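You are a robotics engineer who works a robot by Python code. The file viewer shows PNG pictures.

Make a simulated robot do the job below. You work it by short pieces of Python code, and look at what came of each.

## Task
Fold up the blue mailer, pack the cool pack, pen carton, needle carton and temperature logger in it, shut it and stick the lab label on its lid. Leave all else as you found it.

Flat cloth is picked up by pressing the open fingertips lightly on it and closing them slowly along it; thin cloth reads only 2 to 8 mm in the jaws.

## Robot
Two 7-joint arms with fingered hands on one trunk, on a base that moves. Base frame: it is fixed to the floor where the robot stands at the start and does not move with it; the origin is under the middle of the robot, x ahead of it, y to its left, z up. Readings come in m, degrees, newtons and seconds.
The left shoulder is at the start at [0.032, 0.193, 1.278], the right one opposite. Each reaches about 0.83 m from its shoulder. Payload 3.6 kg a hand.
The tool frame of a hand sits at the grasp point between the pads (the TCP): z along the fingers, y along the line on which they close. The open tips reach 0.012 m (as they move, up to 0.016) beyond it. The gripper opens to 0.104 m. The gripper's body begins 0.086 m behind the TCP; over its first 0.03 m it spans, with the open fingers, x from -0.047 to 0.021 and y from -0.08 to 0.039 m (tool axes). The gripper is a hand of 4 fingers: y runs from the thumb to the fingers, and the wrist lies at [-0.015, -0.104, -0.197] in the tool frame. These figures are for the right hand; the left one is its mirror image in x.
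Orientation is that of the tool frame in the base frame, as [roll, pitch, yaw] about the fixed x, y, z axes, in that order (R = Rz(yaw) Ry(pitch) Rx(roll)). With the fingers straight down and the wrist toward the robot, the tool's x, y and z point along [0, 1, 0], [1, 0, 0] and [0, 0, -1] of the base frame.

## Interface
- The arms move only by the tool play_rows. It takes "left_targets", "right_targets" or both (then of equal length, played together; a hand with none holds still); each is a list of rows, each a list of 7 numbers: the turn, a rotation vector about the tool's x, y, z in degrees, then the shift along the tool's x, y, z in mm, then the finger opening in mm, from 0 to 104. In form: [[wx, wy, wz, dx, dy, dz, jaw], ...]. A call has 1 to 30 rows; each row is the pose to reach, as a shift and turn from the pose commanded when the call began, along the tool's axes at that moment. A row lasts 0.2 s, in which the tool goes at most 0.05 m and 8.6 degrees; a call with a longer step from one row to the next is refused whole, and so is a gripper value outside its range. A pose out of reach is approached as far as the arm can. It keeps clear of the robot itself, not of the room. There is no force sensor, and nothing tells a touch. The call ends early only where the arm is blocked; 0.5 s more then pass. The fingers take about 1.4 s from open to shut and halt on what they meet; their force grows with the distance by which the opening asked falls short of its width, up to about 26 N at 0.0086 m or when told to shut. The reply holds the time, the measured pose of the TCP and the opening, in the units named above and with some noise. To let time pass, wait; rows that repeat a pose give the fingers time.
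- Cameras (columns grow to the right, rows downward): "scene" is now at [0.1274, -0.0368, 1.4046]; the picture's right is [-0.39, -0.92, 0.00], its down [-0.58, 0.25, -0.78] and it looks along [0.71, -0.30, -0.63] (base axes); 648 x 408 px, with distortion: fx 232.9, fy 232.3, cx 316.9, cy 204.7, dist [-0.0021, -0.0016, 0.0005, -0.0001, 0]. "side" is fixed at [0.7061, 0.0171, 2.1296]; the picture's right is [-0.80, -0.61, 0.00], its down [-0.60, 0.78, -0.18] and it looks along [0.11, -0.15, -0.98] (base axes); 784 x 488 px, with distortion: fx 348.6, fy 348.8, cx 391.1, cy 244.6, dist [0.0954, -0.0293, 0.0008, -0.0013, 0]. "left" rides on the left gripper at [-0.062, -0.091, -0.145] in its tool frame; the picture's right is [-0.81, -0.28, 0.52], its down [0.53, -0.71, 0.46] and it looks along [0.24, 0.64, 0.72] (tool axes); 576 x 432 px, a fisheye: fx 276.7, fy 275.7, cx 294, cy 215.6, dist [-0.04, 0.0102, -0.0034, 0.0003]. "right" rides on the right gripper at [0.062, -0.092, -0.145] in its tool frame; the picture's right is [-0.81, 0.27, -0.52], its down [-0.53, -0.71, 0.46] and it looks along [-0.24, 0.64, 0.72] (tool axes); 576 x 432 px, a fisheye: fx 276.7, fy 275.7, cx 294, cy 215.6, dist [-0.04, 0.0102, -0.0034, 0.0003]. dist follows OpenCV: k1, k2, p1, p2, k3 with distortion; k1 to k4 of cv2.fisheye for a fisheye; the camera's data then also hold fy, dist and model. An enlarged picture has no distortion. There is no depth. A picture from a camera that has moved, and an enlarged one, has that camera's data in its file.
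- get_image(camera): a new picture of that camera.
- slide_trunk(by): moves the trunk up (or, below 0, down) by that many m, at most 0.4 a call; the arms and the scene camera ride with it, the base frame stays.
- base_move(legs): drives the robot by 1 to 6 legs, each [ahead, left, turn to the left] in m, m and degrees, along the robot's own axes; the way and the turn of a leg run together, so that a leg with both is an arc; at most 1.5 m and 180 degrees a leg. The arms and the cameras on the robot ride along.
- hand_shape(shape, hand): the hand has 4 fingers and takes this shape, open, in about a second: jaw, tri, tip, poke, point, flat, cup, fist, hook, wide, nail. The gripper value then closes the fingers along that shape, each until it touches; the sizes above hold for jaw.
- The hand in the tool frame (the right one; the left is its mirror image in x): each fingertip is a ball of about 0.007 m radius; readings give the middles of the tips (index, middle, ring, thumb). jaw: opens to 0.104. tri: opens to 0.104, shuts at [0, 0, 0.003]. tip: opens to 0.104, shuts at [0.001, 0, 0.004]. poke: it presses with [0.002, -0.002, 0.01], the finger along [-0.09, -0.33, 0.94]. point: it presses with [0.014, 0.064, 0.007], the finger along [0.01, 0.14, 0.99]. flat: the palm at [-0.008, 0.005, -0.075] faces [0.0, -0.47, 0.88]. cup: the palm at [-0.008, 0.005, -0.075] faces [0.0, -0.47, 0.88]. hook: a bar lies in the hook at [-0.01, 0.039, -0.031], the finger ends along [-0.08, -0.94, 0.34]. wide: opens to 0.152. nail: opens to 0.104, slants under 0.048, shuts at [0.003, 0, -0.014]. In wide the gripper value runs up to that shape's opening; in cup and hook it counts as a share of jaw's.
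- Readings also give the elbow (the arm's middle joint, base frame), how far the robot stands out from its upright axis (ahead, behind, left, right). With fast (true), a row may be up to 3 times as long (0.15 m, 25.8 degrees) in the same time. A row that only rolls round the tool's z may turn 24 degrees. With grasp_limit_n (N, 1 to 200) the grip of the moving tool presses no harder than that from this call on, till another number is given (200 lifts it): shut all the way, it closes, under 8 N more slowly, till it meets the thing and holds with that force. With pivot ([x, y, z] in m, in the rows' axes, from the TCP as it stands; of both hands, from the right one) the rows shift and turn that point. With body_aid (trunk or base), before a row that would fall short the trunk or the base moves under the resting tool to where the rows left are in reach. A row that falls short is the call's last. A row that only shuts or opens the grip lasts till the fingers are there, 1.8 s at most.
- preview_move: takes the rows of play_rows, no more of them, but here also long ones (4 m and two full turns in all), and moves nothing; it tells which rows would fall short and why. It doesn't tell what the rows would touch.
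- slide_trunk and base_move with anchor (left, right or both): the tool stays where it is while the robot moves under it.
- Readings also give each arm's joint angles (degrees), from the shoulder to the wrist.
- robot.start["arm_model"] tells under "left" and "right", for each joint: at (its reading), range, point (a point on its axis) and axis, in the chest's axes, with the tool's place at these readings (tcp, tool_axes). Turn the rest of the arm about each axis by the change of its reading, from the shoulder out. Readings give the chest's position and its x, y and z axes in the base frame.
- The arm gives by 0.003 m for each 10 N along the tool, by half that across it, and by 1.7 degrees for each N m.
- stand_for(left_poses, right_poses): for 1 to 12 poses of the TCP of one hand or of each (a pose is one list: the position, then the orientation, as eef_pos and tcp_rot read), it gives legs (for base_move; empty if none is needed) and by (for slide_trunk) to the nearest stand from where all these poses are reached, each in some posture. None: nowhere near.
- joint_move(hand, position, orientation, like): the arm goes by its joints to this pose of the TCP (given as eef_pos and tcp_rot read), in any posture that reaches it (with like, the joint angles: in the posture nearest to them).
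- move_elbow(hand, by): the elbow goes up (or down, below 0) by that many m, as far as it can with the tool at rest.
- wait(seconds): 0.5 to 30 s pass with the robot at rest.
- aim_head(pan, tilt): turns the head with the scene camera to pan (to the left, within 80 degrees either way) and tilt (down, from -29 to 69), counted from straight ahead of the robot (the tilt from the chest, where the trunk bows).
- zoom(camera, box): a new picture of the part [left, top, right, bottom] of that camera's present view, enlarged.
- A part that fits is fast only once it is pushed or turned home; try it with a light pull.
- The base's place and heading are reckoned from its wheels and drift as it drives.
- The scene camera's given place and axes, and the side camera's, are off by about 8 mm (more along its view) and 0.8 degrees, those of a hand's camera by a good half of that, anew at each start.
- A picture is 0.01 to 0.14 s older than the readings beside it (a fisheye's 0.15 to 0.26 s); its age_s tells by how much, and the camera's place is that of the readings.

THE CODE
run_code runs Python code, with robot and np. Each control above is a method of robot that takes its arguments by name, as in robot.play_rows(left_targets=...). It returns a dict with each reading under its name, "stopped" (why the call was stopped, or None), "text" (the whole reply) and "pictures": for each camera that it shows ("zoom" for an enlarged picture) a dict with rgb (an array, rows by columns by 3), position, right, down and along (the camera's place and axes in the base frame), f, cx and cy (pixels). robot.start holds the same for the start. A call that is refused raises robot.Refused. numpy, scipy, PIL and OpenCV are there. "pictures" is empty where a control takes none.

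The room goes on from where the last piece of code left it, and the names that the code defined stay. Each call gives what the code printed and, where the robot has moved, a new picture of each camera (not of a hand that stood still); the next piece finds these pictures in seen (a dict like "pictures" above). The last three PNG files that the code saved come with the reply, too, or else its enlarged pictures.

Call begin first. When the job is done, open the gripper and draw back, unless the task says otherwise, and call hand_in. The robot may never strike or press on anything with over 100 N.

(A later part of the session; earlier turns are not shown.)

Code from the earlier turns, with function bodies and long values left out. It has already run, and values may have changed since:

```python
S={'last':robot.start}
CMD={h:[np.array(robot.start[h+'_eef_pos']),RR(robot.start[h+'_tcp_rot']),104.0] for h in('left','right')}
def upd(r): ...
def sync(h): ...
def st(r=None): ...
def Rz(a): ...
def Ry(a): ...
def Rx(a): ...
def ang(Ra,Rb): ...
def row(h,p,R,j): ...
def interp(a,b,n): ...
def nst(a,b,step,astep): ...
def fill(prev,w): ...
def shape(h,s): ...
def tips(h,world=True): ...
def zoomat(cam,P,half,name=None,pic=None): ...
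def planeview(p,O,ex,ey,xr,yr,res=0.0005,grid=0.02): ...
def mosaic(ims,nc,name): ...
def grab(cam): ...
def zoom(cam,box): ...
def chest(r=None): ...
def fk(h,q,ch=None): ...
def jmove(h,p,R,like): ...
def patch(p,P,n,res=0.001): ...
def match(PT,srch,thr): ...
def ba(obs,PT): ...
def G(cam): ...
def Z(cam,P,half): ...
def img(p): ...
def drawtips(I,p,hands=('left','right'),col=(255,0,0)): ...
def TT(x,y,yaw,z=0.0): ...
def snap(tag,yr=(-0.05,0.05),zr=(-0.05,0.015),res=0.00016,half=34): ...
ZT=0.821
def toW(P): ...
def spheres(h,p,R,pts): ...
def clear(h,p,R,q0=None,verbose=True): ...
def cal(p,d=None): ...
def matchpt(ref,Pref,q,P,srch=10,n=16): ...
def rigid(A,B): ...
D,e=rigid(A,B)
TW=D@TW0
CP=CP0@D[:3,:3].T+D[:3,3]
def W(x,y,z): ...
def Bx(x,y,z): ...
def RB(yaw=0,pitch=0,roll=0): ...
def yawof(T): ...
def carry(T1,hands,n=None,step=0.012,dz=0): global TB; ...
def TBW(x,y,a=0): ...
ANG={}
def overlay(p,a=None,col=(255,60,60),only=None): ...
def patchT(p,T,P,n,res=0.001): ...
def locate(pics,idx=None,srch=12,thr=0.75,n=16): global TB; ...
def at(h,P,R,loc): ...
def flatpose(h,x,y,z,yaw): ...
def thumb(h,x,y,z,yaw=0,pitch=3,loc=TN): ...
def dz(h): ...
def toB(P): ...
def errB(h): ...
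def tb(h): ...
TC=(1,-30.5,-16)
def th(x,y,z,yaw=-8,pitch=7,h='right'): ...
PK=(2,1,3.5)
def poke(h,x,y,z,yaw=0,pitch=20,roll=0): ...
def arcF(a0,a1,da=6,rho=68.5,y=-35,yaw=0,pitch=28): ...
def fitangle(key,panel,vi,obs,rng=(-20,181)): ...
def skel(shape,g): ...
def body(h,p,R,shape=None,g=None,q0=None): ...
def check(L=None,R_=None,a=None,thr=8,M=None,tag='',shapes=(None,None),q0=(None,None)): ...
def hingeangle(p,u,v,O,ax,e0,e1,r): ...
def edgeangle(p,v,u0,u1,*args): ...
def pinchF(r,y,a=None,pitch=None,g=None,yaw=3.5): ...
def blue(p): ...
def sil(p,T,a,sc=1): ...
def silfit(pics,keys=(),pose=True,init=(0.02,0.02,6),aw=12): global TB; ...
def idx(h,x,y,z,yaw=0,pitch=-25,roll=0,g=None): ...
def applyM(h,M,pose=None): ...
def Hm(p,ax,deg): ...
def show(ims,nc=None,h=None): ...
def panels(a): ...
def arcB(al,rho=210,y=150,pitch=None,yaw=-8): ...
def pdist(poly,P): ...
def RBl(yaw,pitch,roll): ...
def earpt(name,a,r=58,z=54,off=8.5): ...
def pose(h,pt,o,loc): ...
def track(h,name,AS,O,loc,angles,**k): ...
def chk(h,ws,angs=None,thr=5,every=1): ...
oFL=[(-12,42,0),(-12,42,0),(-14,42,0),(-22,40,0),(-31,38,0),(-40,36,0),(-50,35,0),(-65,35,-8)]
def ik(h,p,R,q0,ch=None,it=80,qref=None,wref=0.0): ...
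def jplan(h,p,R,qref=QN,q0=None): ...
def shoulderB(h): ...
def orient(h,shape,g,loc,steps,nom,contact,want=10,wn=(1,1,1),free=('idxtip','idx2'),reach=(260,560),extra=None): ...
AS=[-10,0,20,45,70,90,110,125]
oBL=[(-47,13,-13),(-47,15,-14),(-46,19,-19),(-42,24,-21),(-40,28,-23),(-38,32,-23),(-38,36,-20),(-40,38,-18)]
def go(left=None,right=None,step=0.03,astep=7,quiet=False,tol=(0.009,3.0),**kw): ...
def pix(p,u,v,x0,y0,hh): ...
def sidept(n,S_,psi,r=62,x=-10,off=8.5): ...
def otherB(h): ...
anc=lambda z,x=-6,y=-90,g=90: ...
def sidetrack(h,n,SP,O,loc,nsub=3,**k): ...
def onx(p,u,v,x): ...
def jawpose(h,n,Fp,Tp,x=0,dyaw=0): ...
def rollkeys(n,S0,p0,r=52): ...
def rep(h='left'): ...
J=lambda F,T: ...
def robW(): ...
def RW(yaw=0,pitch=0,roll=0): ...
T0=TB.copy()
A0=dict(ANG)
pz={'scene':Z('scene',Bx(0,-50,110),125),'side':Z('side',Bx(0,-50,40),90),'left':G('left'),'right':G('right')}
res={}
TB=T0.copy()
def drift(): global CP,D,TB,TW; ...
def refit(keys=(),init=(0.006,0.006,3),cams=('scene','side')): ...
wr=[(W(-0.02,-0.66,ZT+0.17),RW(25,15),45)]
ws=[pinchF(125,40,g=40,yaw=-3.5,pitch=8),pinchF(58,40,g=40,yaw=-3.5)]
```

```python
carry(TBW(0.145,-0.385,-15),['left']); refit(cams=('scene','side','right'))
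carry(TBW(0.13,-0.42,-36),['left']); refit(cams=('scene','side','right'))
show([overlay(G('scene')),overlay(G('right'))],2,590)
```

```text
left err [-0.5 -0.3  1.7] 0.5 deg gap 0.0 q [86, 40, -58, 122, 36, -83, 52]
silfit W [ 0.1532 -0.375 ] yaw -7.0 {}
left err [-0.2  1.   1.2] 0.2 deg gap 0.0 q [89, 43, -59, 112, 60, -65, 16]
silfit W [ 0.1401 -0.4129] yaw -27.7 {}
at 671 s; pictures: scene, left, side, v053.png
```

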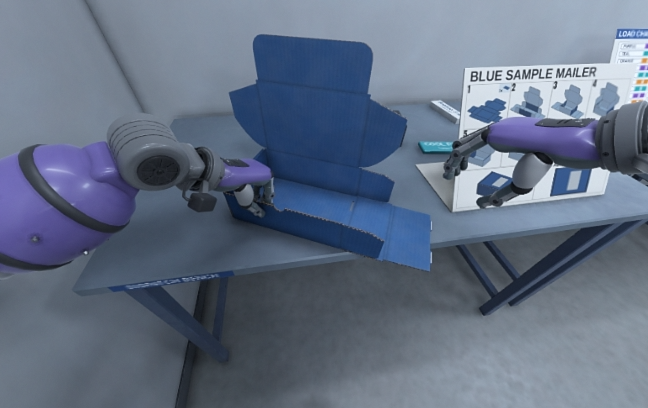

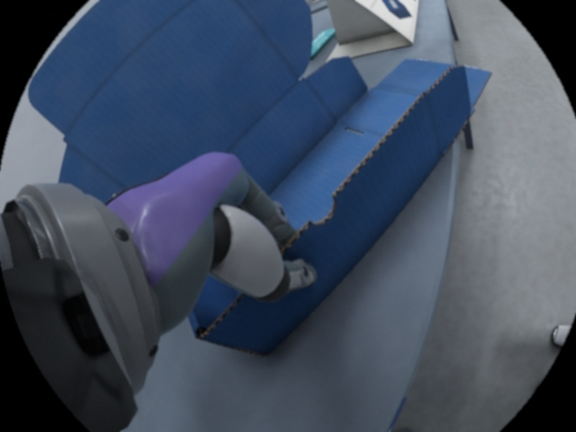

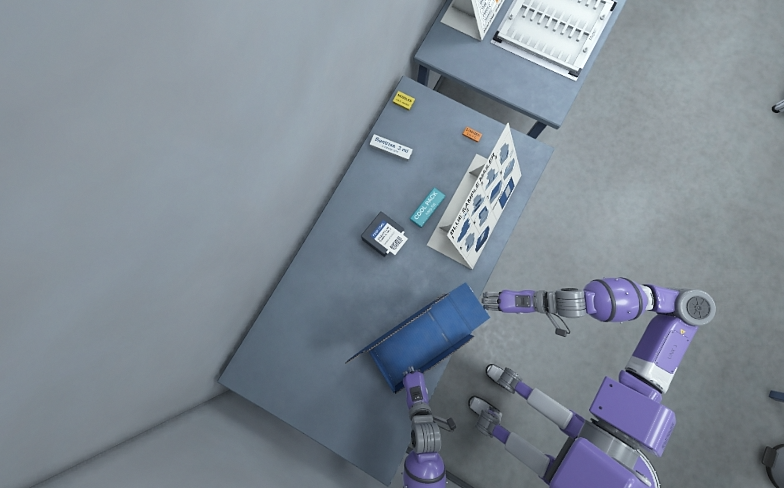

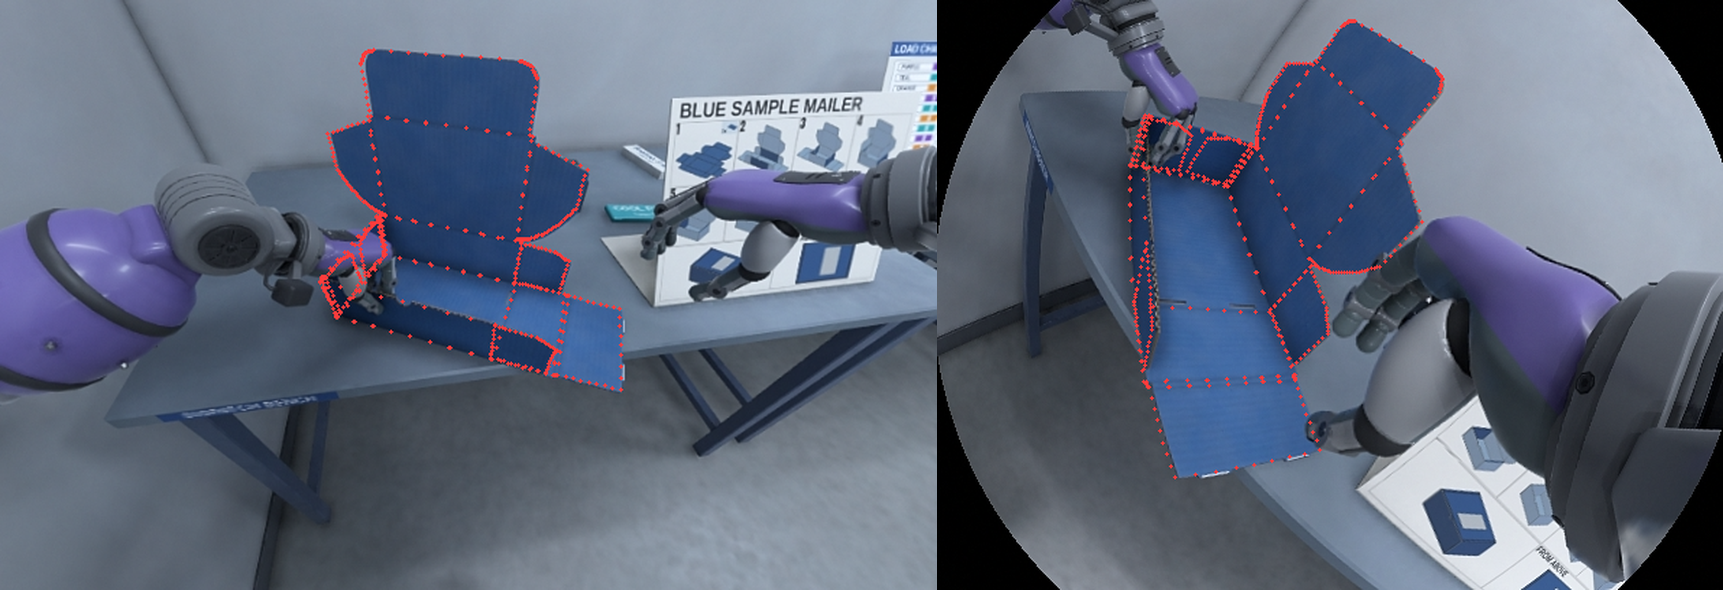

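```python
go(left=[(None,None,35)]); refit(cams=('scene','side','right'),init=(0.003,0.003,1.5))
go(left=[pinchF(58,25,g=35,yaw=-3.5)],step=0.01)
go(left=[(None,None,0)]); upd(robot.wait(seconds=0.5)); refit(cams=('scene','side','right'))
carry(TBW(0.123,-0.422,-40),['left']); refit(cams=('scene','side','right'))
show([overlay(G('scene')),overlay(G('right'))],2,590)
```

```text
left err [-0.6  0.6  1.2] 0.2 deg gap 0.0337 q [89, 43, -59, 112, 60, -65, 16]
silfit W [ 0.1375 -0.4153] yaw -29.9 {}
left err [-0.9 -0.3  0.1] 0.4 deg gap 0.0337 q [87, 40, -59, 120, 44, -75, 40]
left err [-1.  -0.3 -0.2] 0.3 deg gap 0.004 q [87, 40, -59, 120, 44, -75, 40]
silfit W [ 0.1412 -0.4055] yaw -22.5 {}
left err [-0.5  0.2 -0.1] 0.4 deg gap 0.003 q [90, 43, -60, 114, 60, -64, 17]
silfit W [ 0.1321 -0.4156] yaw -31.8 {}
at 678 s; pictures: scene, left, side, v054.png
```

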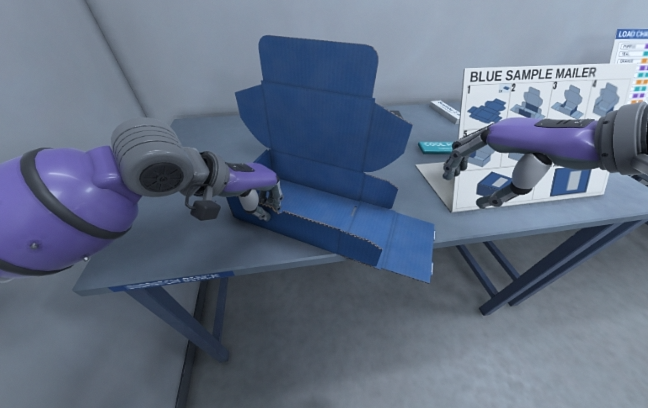

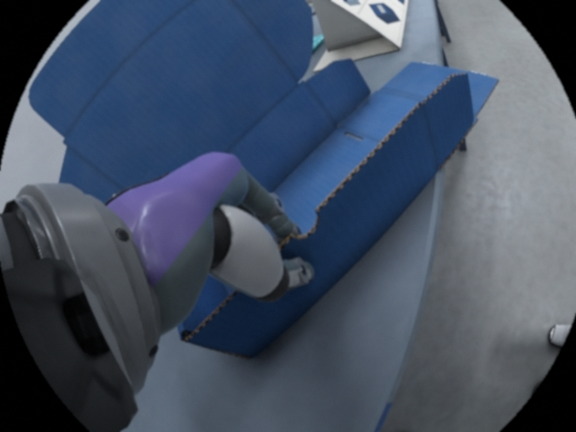

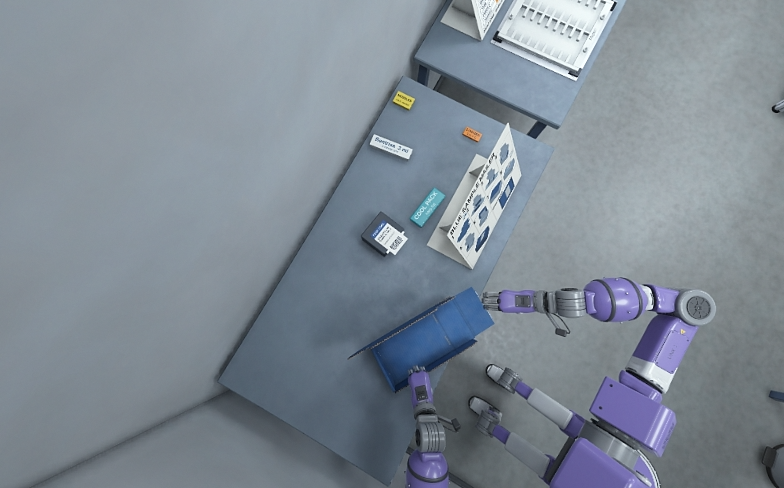

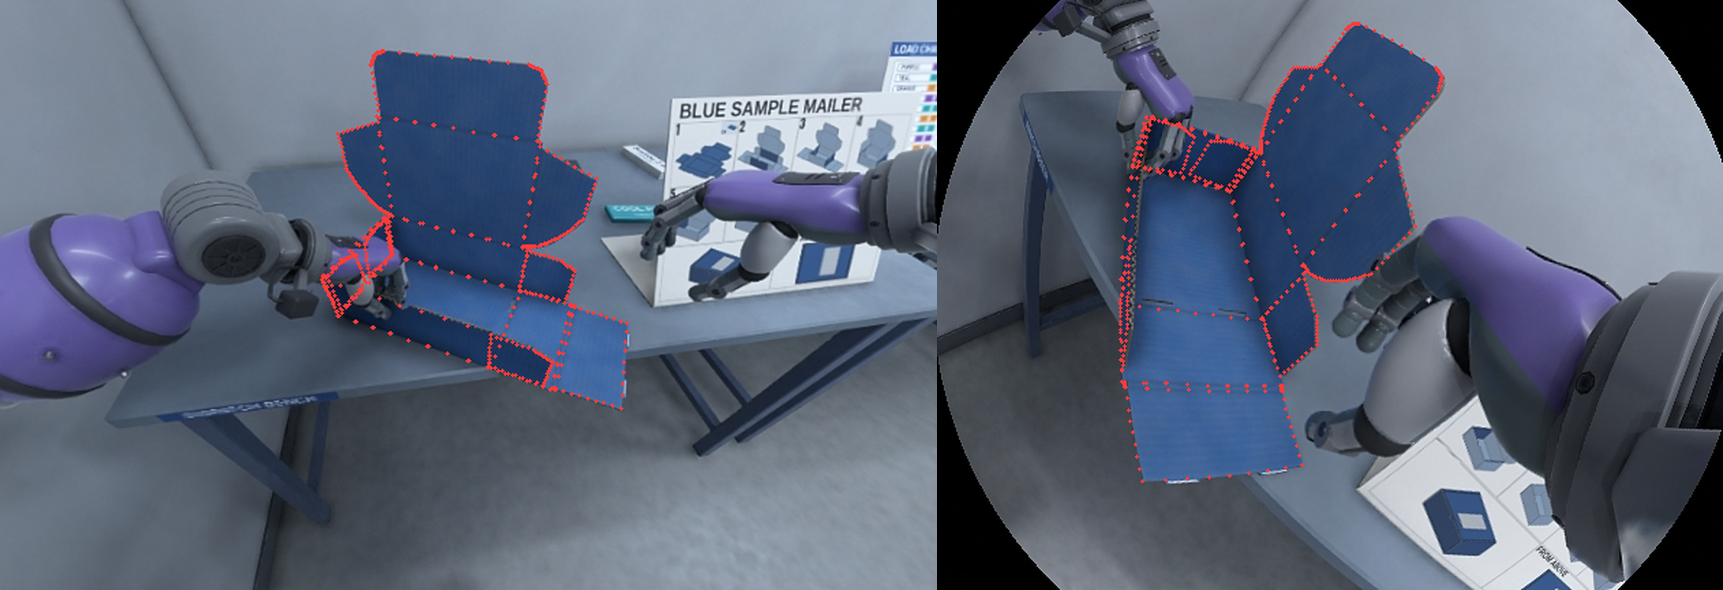

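```python
carry(TBW(0.123,-0.42,-38),['left']); refit(cams=('scene','side','right'))
go(left=[(None,None,40)]); p,R,_=CMD['left']; go(left=[(p+[0,0,0.07],None,None)],step=0.02)
silfit([Z('scene',Bx(0,-50,110),125),G('right'),G('left')],keys=('B','lid'),init=(0.003,0.003,1),aw=3)
a=Z('scene',Bx(0,-100,50),70); b=Z('right',Bx(0,-30,50),110); d=Z('side',Bx(0,-50,40),55)
show([overlay(a),overlay(b),overlay(d)],3,480)
print(toW(Bx(-10,-278,0)),toW(Bx(-82,-126,0)))
```

```text
left err [-1.   0.7  0.2] 0.5 deg gap 0.0029 q [90, 44, -60, 112, 66, -62, 8]
silfit W [ 0.1242 -0.4203] yaw -37.7 {}
left err [-1.2  0.4  0.2] 0.4 deg gap 0.0401 q [90, 44, -60, 112, 66, -62, 8]
left err [-2.4 -1.   0.9] 0.4 deg gap 0.0401 q [97, 43, -56, 113, 72, -70, 10]
silfit W [ 0.1161 -0.4266] yaw -44.6 {'B': 87.8, 'lid': 1.9}
scaled 0.9466865969108121
[[-0.0862 -0.6175  0.821 ]] [[-0.0308 -0.4587  0.821 ]]
at 682 s; pictures: scene, left, side, v055.png
```

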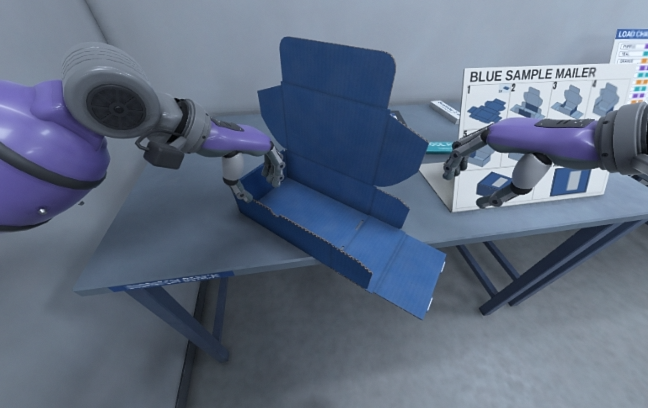

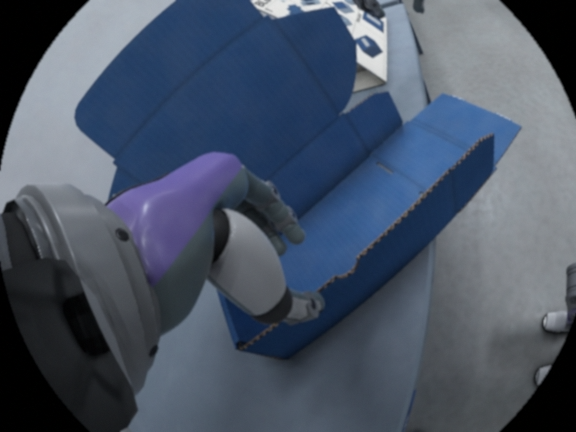

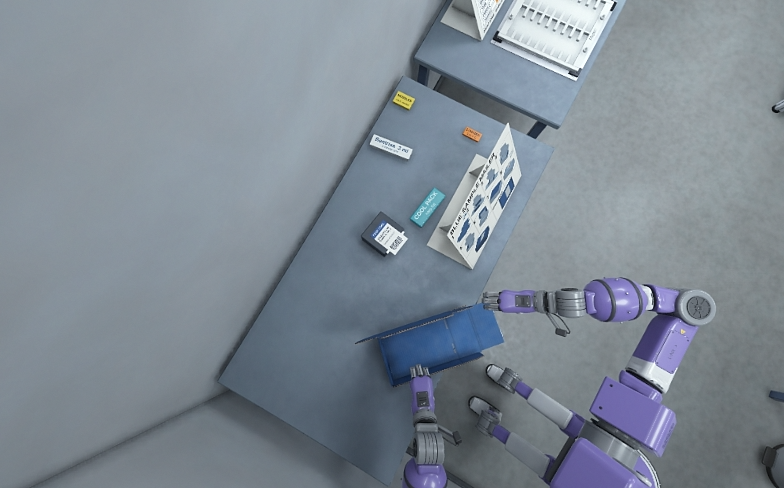

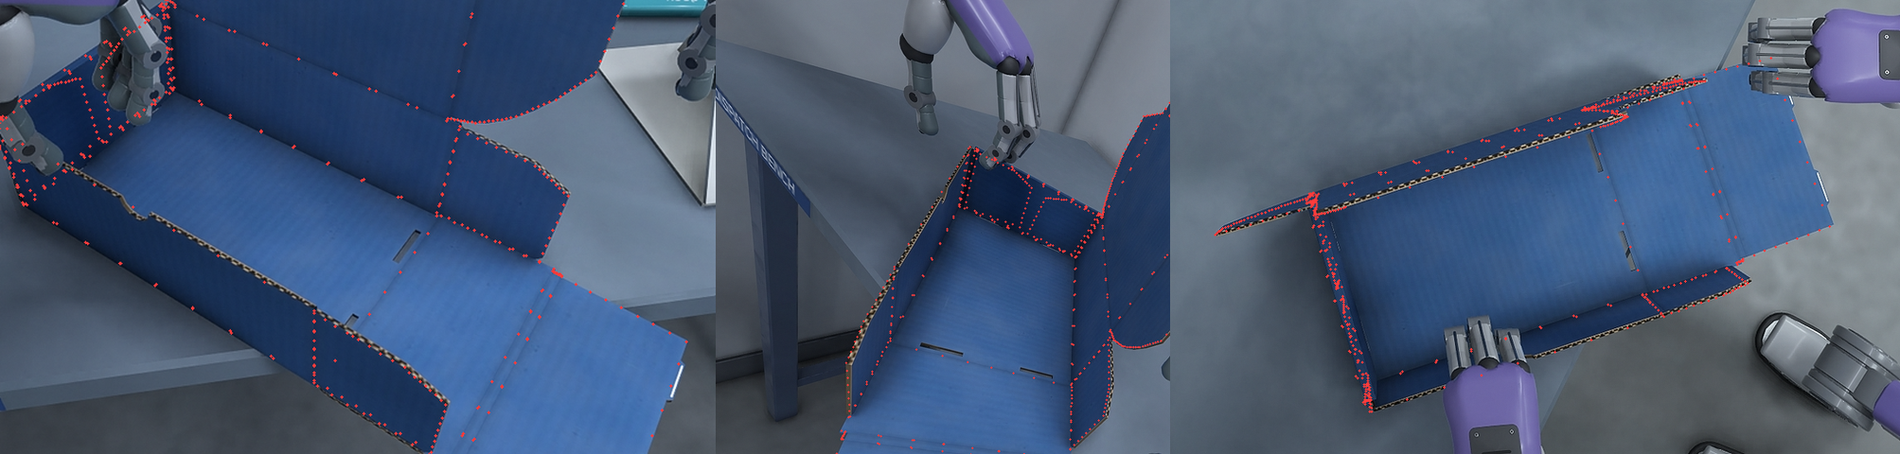

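```python
ancL=lambda z,x=4,y=28,g=84,yaw=-3:(Bx(x,y,z),RB(yaw,0),g)
chk('left',[ancL(125),ancL(60),ancL(14)],thr=8)
go(left=[ancL(125)]); go(left=[ancL(22)],step=0.02); go(left=[ancL(3)],step=0.005,tol=(0.017,4))
mir=lambda O:[(-o[0],o[1],-o[2]) for o in O]
oFR=mir(oFL); oBR=mir(oBL)
ANG.update(FR=0,BR=0,F=86)
print('front ear')
q=(None,None)
for a_,w in zip(AS,track('right','FR',AS,oFR,TC,AS,r=58,z=54)): q=check(None,w[:2]+(45,),dict(ANG,FR=max(a_,0)),thr=5,shapes=(None,'nail'),q0=q,tag=a_)
print('back ear')
q=(None,None)
for a_,w in zip(AS,track('right','BR',AS,oBR,PK,AS,r=62,z=44)): q=check(None,w,dict(ANG,FR=88,BR=max(a_,0)),thr=5,shapes=(None,'poke'),q0=q,tag=a_)
```

```text
0 L q=[105, 25, -62, 91, 64, -75, 16]
1 L q=[98, 26, -64, 91, 59, -69, 15]
2 L q=[94, 25, -66, 89, 56, -64, 14] |base:midtip 0,idxtip 0,thbtip 1 |table:midtip 3
left err [ 0.3 -1.   0. ] 0.4 deg gap 0.0806 q [106, 25, -63, 92, 64, -75, 17]
left err [-2.8 -1.7 -1. ] 0.3 deg gap 0.0825 q [95, 26, -66, 91, 56, -65, 15]
left err [ 1.8 -0.5  9.8] 0.6 deg gap 0.0813 q [94, 26, -66, 89, 56, -63, 14]
front ear
-10 R q=[46, 20, -67, 139, -66, -113, 59]
0 R q=[46, 22, -66, 139, -64, -112, 60] |FR:thbtip -2,thb2 2
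20 R q=[47, 26, -63, 140, -58, -108, 62] |FR:thbtip -2,thb2 3
45 R q=[48, 32, -58, 141, -45, -100, 64] |FR:thbtip -1,thb2 4
70 R q=[51, 37, -54, 140, -32, -90, 65] |FR:thbtip 0,thb2 5
90 R q=[54, 40, -52, 138, -21, -80, 64] |FR:thbtip 1
110 R q=[58, 43, -52, 135, -12, -70, 62] |FR:thbtip 3
125 R q=[62, 52, -53, 130, 7, -41, 59] |FR:thbtip 3
back ear
-10 R q=[72, 73, -52, 122, 46, -43, 53] |BR:thb2 4
0 R q=[69, 75, -51, 125, 41, -40, 58] |BR:idxtip 0,idx2 1
20 R q=[62, 78, -50, 128, 30, -32, 70] |BR:idxtip 0,idx2 1
45 R q=[53, 75, -46, 134, 9, -37, 86] |BR:idxtip 0,idx2 1
70 R q=[50, 69, -45, 136, -2, -42, 90] |BR:idxtip 1,idx2 1
90 R q=[48, 62, -46, 135, -10, -47, 90] |BR:idxtip 1,idx2 2
110 R q=[50, 55, -47, 133, -16, -51, 86] |BR:idxtip 2,idx2 2
125 R q=[52, 53, -49, 131, -17, -50, 84] |FR:thb2 1,thb1 2 |BR:idx2 2,idxtip 2
at 685 s; pictures: scene, left, side
```

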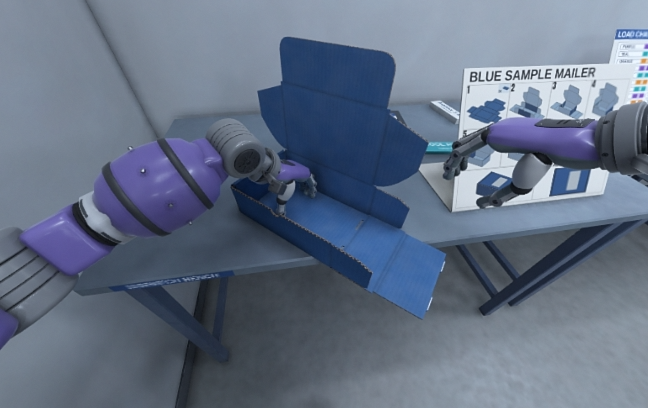

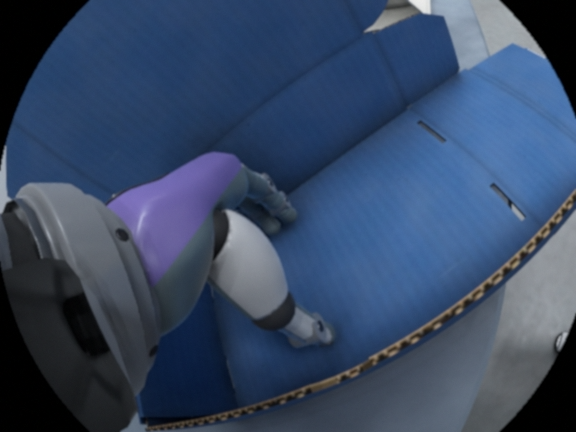

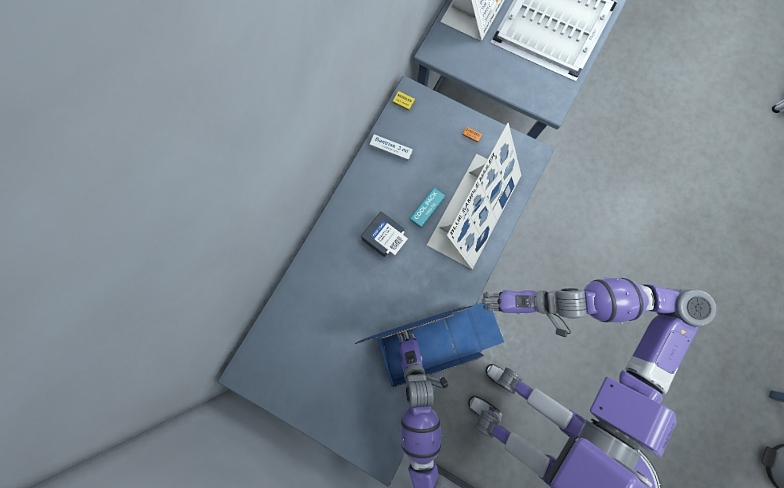

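```python
stF=[(earpt('FR',a_,r=62,z=48),dict(ANG,FR=max(a_,0))) for a_ in AS]
oFR=orient('right','poke',0,PK,stF,(50,10,0),('FR',),extra=otherB('left'),reach=(290,560))
q=(None,None)
for a_,w in zip(AS,track('right','FR',AS,oFR,PK,AS,r=62,z=48)): q=check(None,w,dict(ANG,FR=max(a_,0)),thr=5,shapes=(None,'poke'),q0=q,tag=a_)
```

```text
0 [-101, -183, 48] [67, 74, 20] FR mid1 7.9 reach 341
1 [-90, -185, 48] [56, 68, 8] FR idxtip -2.0 reach 289
2 [-69, -184, 48] [57, 65, 9] FR idxtip -1.7 reach 288
3 [-44, -173, 48] [59, 60, 9] FR idx1 9.1 reach 289
4 [-27, -152, 48] [59, 54, 11] FR idx1 9.1 reach 289
5 [-20, -132, 48] [58, 48, 13] FR idx1 8.7 reach 289
6 [-21, -110, 48] [56, 41, 16] FR idx1 8.7 reach 289
7 [-26, -94, 48] [56, 32, 18] FR idx1 9.1 reach 289
-10 R q=[51, 70, -82, 122, 59, 58, -18]
0 R q=[41, 65, -78, 134, 84, 64, -58] |FR:idxtip -2,idx2 -1
20 R q=[44, 69, -76, 134, 88, 59, -53] |FR:idxtip -2,idx2 -1
45 R q=[49, 72, -74, 134, 97, 51, -51] |FR:idxtip -1,idx2 0
70 R q=[54, 72, -71, 134, 111, 43, -55] |FR:idxtip 0,idx2 1
90 R q=[60, 70, -70, 134, 127, 38, -65] |FR:idxtip 1,idx2 2
110 R q=[68, 67, -72, 134, 149, 37, -77] |FR:idxtip 3,idx2 3
125 R q=[106, 63, -108, 134, 162, 43, -69] |FR:idxtip 3,idx2 4
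at 685 s; pictures: none, as the robot has not moved
```

```python
stF=[(earpt('FR',a_,r=58,z=56),dict(ANG,FR=max(a_,0))) for a_ in AS]
oFR=orient('right','nail',45,TC,stF,(55,38,0),('FR',),free=('thbtip','thb2'),want=7,extra=otherB('left'),reach=(250,560))
q=(None,None)
for a_,w in zip(AS,track('right','FR',AS,oFR,TC,AS,r=58,z=56)): q=check(None,w[:2]+(45,),dict(ANG,FR=max(a_,0)),thr=5,shapes=(None,'nail'),q0=q,tag=a_)
print(shoulderB('left'),shoulderB('right'))
```

```text
0 [-100, -179, 56] [60, 59, 6] FR mid2 6.8 reach 249
1 [-90, -181, 56] [54, 60, 4] FR thbtip -2.7 reach 248
2 [-70, -180, 56] [57, 55, 6] FR thbtip -2.5 reach 249
3 [-47, -170, 56] [57, 48, 4] FR thbtip -1.7 reach 250
4 [-30, -151, 56] [56, 44, 2] FR thb2 7.0 reach 261
5 [-24, -132, 56] [55, 42, 2] FR thb2 7.0 reach 273
6 [-25, -111, 56] [55, 41, 1] FR thb2 7.0 reach 284
7 [-30, -97, 56] [55, 40, 1] FR thb2 7.0 reach 290
-10 R q=[54, 65, -81, 142, 108, 57, -72] IKFAIL 0.002
0 R q=[52, 61, -80, 142, 109, 66, -78] IKFAIL 0.003 |FR:thbtip -3,thb2 -1
20 R q=[57, 67, -77, 142, 118, 56, -73] IKFAIL 0.002 |FR:thbtip -2,thb2 0
45 R q=[63, 67, -75, 142, 136, 55, -82] |FR:thbtip -1,thb2 3
70 R q=[68, 63, -74, 140, 149, 57, -90] |FR:thbtip 0,thb2 5
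90 R q=[72, 59, -74, 137, 156, 59, -95] |FR:thbtip 1
110 R q=[74, 54, -74, 135, 160, 62, -98] |FR:thbtip 3
125 R q=[80, 51, -79, 134, 162, 65, -97] |FR:thbtip 3
[-512.962  -153.8779  296.958 ] [-263.687  -447.5572  296.958 ]
at 685 s; pictures: none, as the robot has not moved
```

```python
go(left=[ancL(26)],step=0.01)
r=upd(robot.base_move(legs=[[-0.05,0.0,-14]],anchor='both')); print(r['stopped'])
sync('left'); sync('right'); st(); print(robW()[:2],shoulderB('left'),shoulderB('right'))
upd(robot.aim_head(pan=3,tilt=45))
silfit([Z('scene',Bx(0,-50,110),125),G('right'),G('left')],keys=('B','lid'),init=(0.003,0.003,1),aw=3); drift()
go(left=[ancL(22)],step=0.02); go(left=[ancL(3)],step=0.005,tol=(0.017,4))
oFR=[(52,46,3),(52,46,3),(53,46,3),(55,44,3),(56,42,2),(55,40,2),(55,38,1),(58,36,4)]
q=(None,[30,55,-15,130,40,-45,10])
for a_,w in zip(AS,track('right','FR',AS,oFR,TC,AS,r=58,z=56)): q=check(None,w[:2]+(45,),dict(ANG,FR=max(a_,0)),thr=5,shapes=(None,'nail'),q0=q,tag=a_)
```

```text
left err [-1.9 -0.2  0.5] 0.2 deg gap 0.084 q [96, 26, -66, 90, 57, -65, 15]
None
t 689.4 stopped None
  left [0.5751, 0.0765, 0.8475] [179.9, 0.3, 51.3] gap 0.0838 jaw q [93.2, 41.6, -61.1, 90.0, 61.0, -62.3, 13.4] elb [0.2995, 0.3593, 1.0133]
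  right [0.4589, -0.1966, 0.9927] [165.2, -0.1, 124.2] gap 0.044 jaw q [93.2, 56.5, -46.5, 113.3, 77.4, -61.6, 6.4] elb [0.1233, -0.4443, 1.0468]
(array([-0.438, -0.372,  1.13 ]), np.float64(-18.6)) [-501.6263 -169.428   298.524 ] [-332.7276 -515.6257  298.524 ]
silfit W [ 0.1165 -0.4299] yaw -44.8 {'B': 86.3, 'lid': 4.0}
silfit W [ 0.1173 -0.4278] yaw -44.4 {}
drift at box [-0.0004 -0.0022] -0.35 deg
left err [ 0.7  0.1 -1.6] 0.3 deg gap 0.0838 q [93, 41, -61, 90, 60, -62, 14]
left err [2.9 1.3 9.5] 0.6 deg gap 0.0827 q [92, 41, -61, 89, 59, -60, 14]
-10 R q=[27, 12, -30, 135, -3, -42, 13] |FR:mid2 4
0 R q=[29, 13, -29, 134, -2, -42, 14] |FR:thbtip -2,thb2 -1
20 R q=[32, 16, -28, 131, 3, -41, 14] |FR:thbtip -2,thb2 1
45 R q=[39, 18, -29, 127, 9, -43, 14] |FR:thbtip -1,thb2 3
70 R q=[44, 16, -30, 122, 10, -45, 13] |FR:thbtip 0
90 R q=[48, 12, -31, 118, 9, -48, 13] |FR:thbtip 1
110 R q=[50, 9, -33, 115, 6, -51, 14] |FR:thbtip 3
125 R q=[54, 9, -34, 112, 14, -51, 12] |FR:thbtip 3
at 692 s; pictures: scene, right, left, side, 1113_zoom.png, 1117_zoom.png
```

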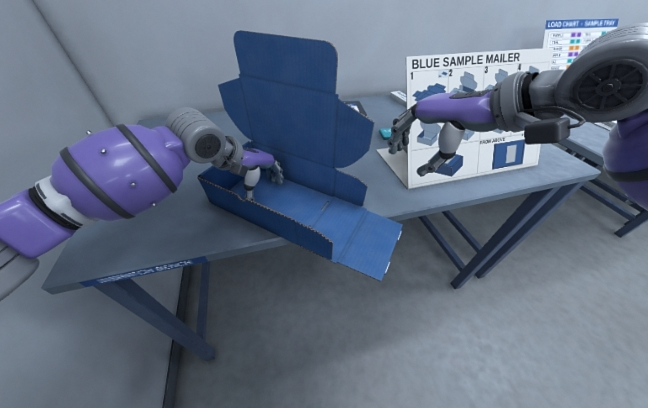

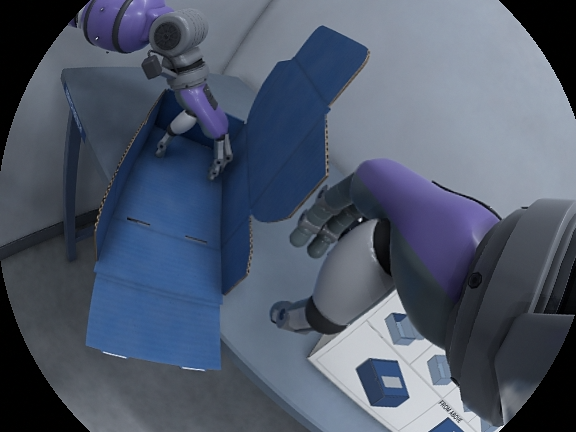

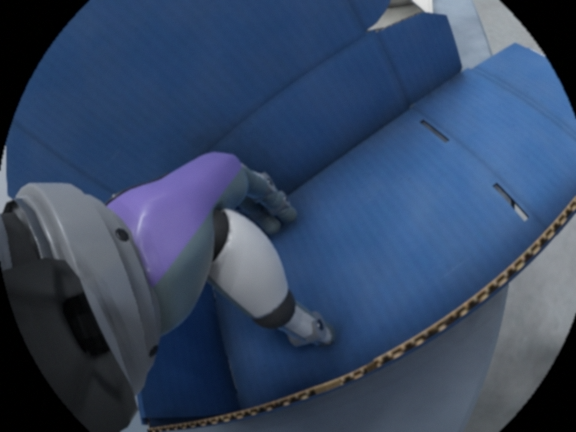

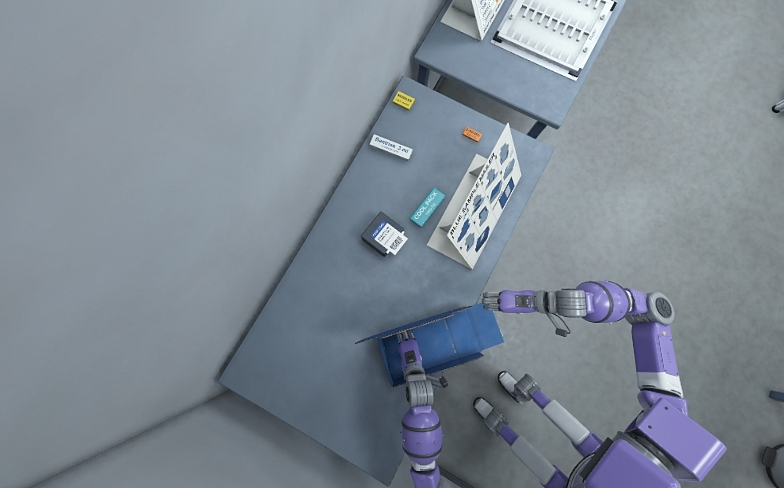

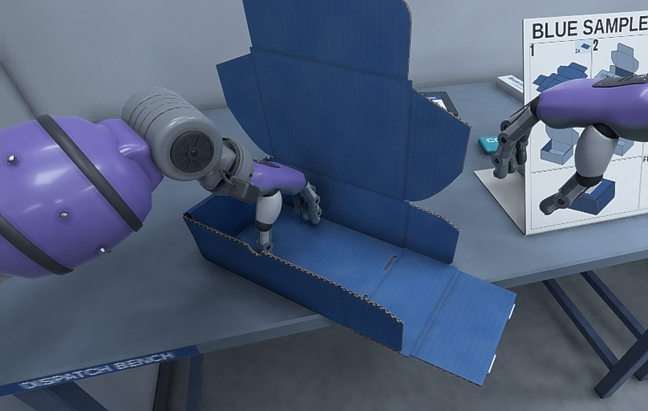

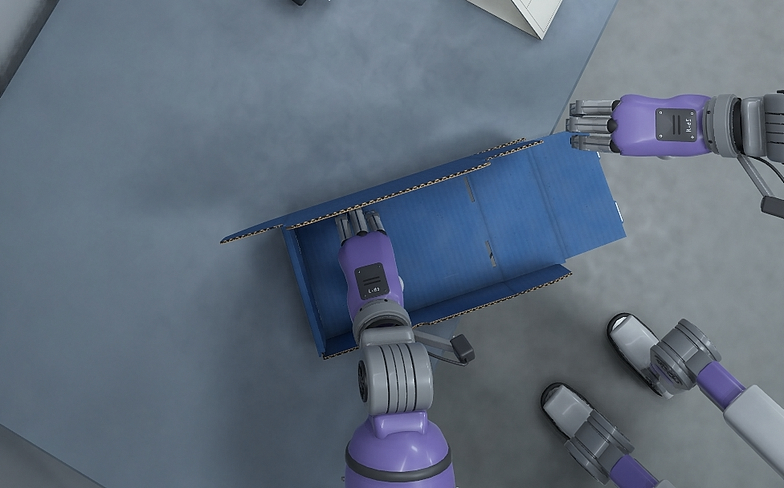

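```python
shape('right','nail'); go(right=[(None,None,45)],quiet=True)
pre=[pose('right',(-20,-300,140),(62,30,0),TC),pose('right',(-110,-250,100),(54,44,3),TC),pose('right',(-112,-205,60),(52,46,3),TC),pose('right',(-106,-180,56),(52,46,3),TC)]
chk('right',pre,thr=6)
go(right=pre,step=0.025)
w=track('right','FR',AS,oFR,TC,np.arange(-10,61,5),r=58,z=56)
go(right=w,step=0.012)
ANG.update(FR=60,F=89)
a=Z('scene',Bx(-30,-130,50),60); b=Z('left',Bx(-30,-130,50),90)
show([overlay(a),overlay(b)],2,590); print(errB('left'))
```

```text
0 R q=[71, 68, -42, 138, 42, -43, 38]
1 R q=[39, 42, -37, 142, -5, -42, 45] IKFAIL 0.042
2 R q=[35, 31, -42, 140, -18, -46, 42]
3 R q=[38, 27, -44, 136, -18, -46, 41] |FR:mid2 5
right OFF mm [ 54.4 -98.2  62.5] deg 12.7 [60.0, 62.9, -39.1, 144.0, 23.9, -46.1, 47.4]
stopped: None ['right hand out of reach, approached as far as the arm can: row 6 (row 6: joint 4 at its end (1 is at the shoulder); short by 0.007 m and 1.0 degrees)']
Traceback (most recent call last):
  File "code129", line 4, in <module>
    go(right=pre,step=0.025)
    ~~^^^^^^^^^^^^^^^^^^^^^^
  File "code83", line 23, in go
    raise RuntimeError('move fell short' if short else 'pose off')
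RuntimeError: move fell short
at 697 s; pictures: scene, right, side
```

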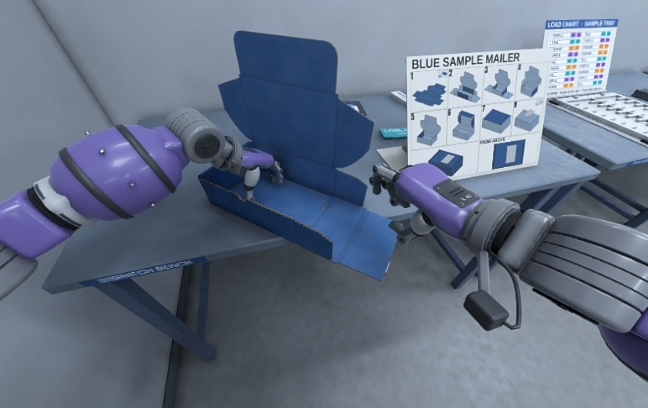

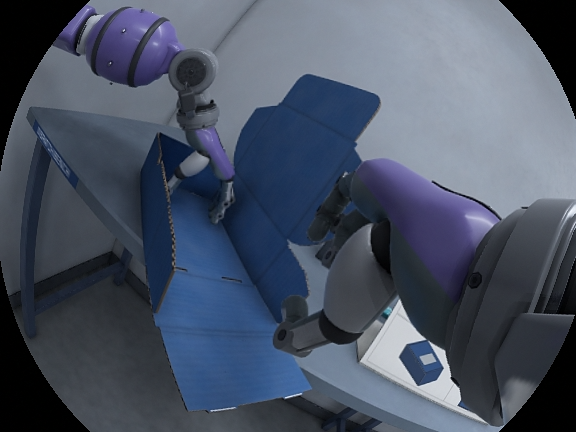

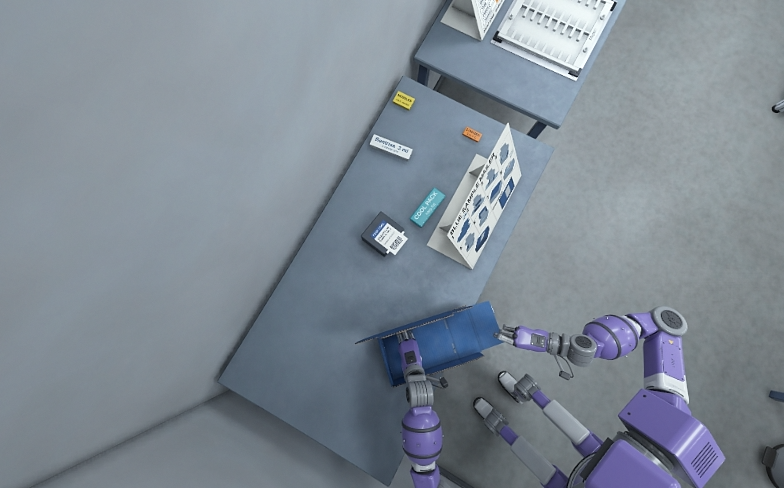

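```python
def ikok(h,ws,q0=None):
    q=S['last'][h+'_joint angles'] if q0 is None else q0; cur=tuple(CMD[h]); ok=True
    for w in ws:
        nx=fill(cur,w)
        for s in interp(cur,nx,nst(cur,nx,0.03,10)):
            q,e,ea,_=ik(h,s[0],s[1],q)
            if e>0.002 or ea>1: ok=False
        cur=nx
    return ok
pre=[pose('right',(-30,-220,128),(60,33,2),TC),pose('right',(-60,-170,120),(54,40,3),TC),pose('right',(-106,-165,115),(52,42,3),TC),pose('right',(-106,-180,56),(52,46,3),TC)]
chk('right',pre,thr=6); ok=ikok('right',pre); print(ok)
assert ok
go(right=pre,step=0.025)
w=track('right','FR',AS,oFR,TC,np.arange(-10,61,5),r=58,z=56)
go(right=w,step=0.012)
ANG.update(FR=60,F=89)
a=Z('scene',Bx(-30,-130,50),60); b=Z('left',Bx(-30,-130,50),90)
show([overlay(a),overlay(b)],2,590); print(errB('left'))
```

```text
0 R q=[72, 48, -46, 134, 28, -54, 41]
1 R q=[65, 34, -49, 135, 5, -60, 47]
2 R q=[60, 28, -54, 140, -8, -67, 48]
3 R q=[48, 34, -54, 136, -24, -50, 55] |FR:mid2 5
True
right err [-0.5 -1.8  1.1] 0.2 deg gap 0.0447 q [47, 34, -54, 136, -23, -50, 55]
right err [-1.  -0.2  1.9] 0.2 deg gap 0.0451 q [61, 37, -54, 124, -7, -43, 54]
[ 1.9 -0.  10.1]
at 703 s; pictures: scene, right, side, v056.png
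```

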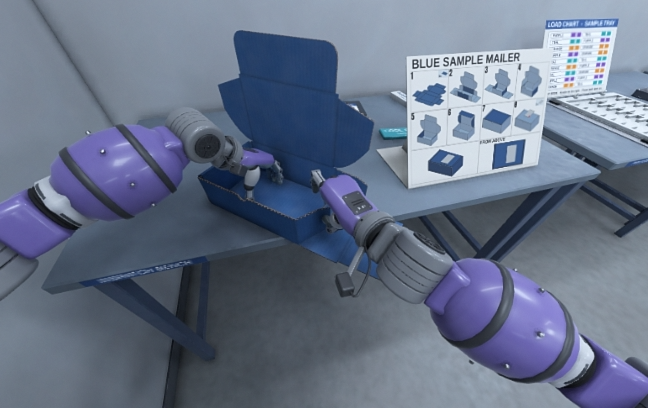

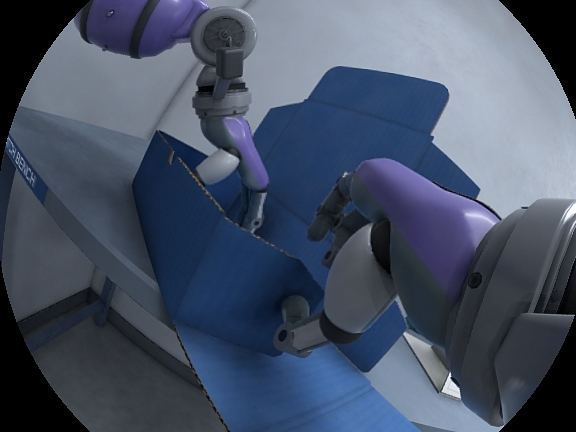

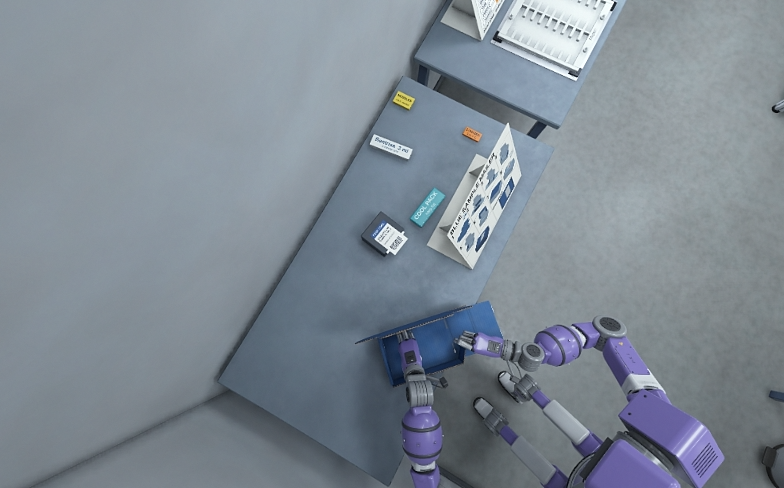

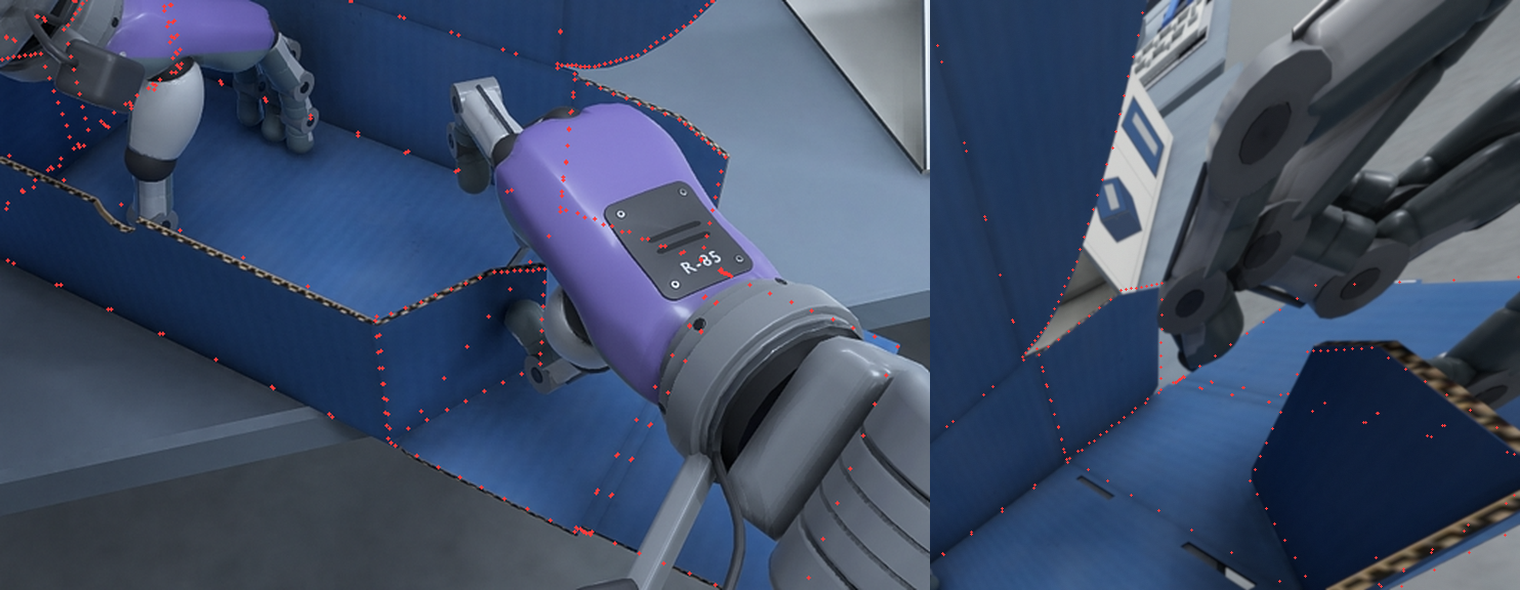

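```python
go(right=track('right','FR',AS,oFR,TC,np.r_[np.arange(65,121,5),124],r=58,z=56),step=0.012)
ANG.update(FR=124); b0=Z('left',Bx(-30,-110,50),90)
go(right=track('right','FR',AS,oFR,TC,np.arange(118,59,-8),r=58,z=56),step=0.012)
go(right=[pose('right',(-25,-200,125),(58,35,2),TC)],step=0.02)
a=Z('scene',Bx(-30,-130,50),60); b=Z('left',Bx(-30,-130,50),90); d=Z('side',Bx(0,-120,50),35)
show([overlay(b0)]+[overlay(x,dict(ANG,FR=85)) for x in(a,b,d)],2,520); print(errB('left'))
```

```text
right err [0.1 0.  0.6] 0.2 deg gap 0.0445 q [73, 28, -60, 112, 6, -46, 49]
right err [ 1.4 -1.6  1.7] 0.1 deg gap 0.0445 q [61, 36, -54, 124, -6, -43, 53]
right err [ 0.1 -2.7  0.8] 0.3 deg gap 0.0445 q [77, 47, -54, 131, 21, -52, 49]
[ 2.3  0.  10.1]
at 710 s; pictures: scene, right, side, v057.png
```

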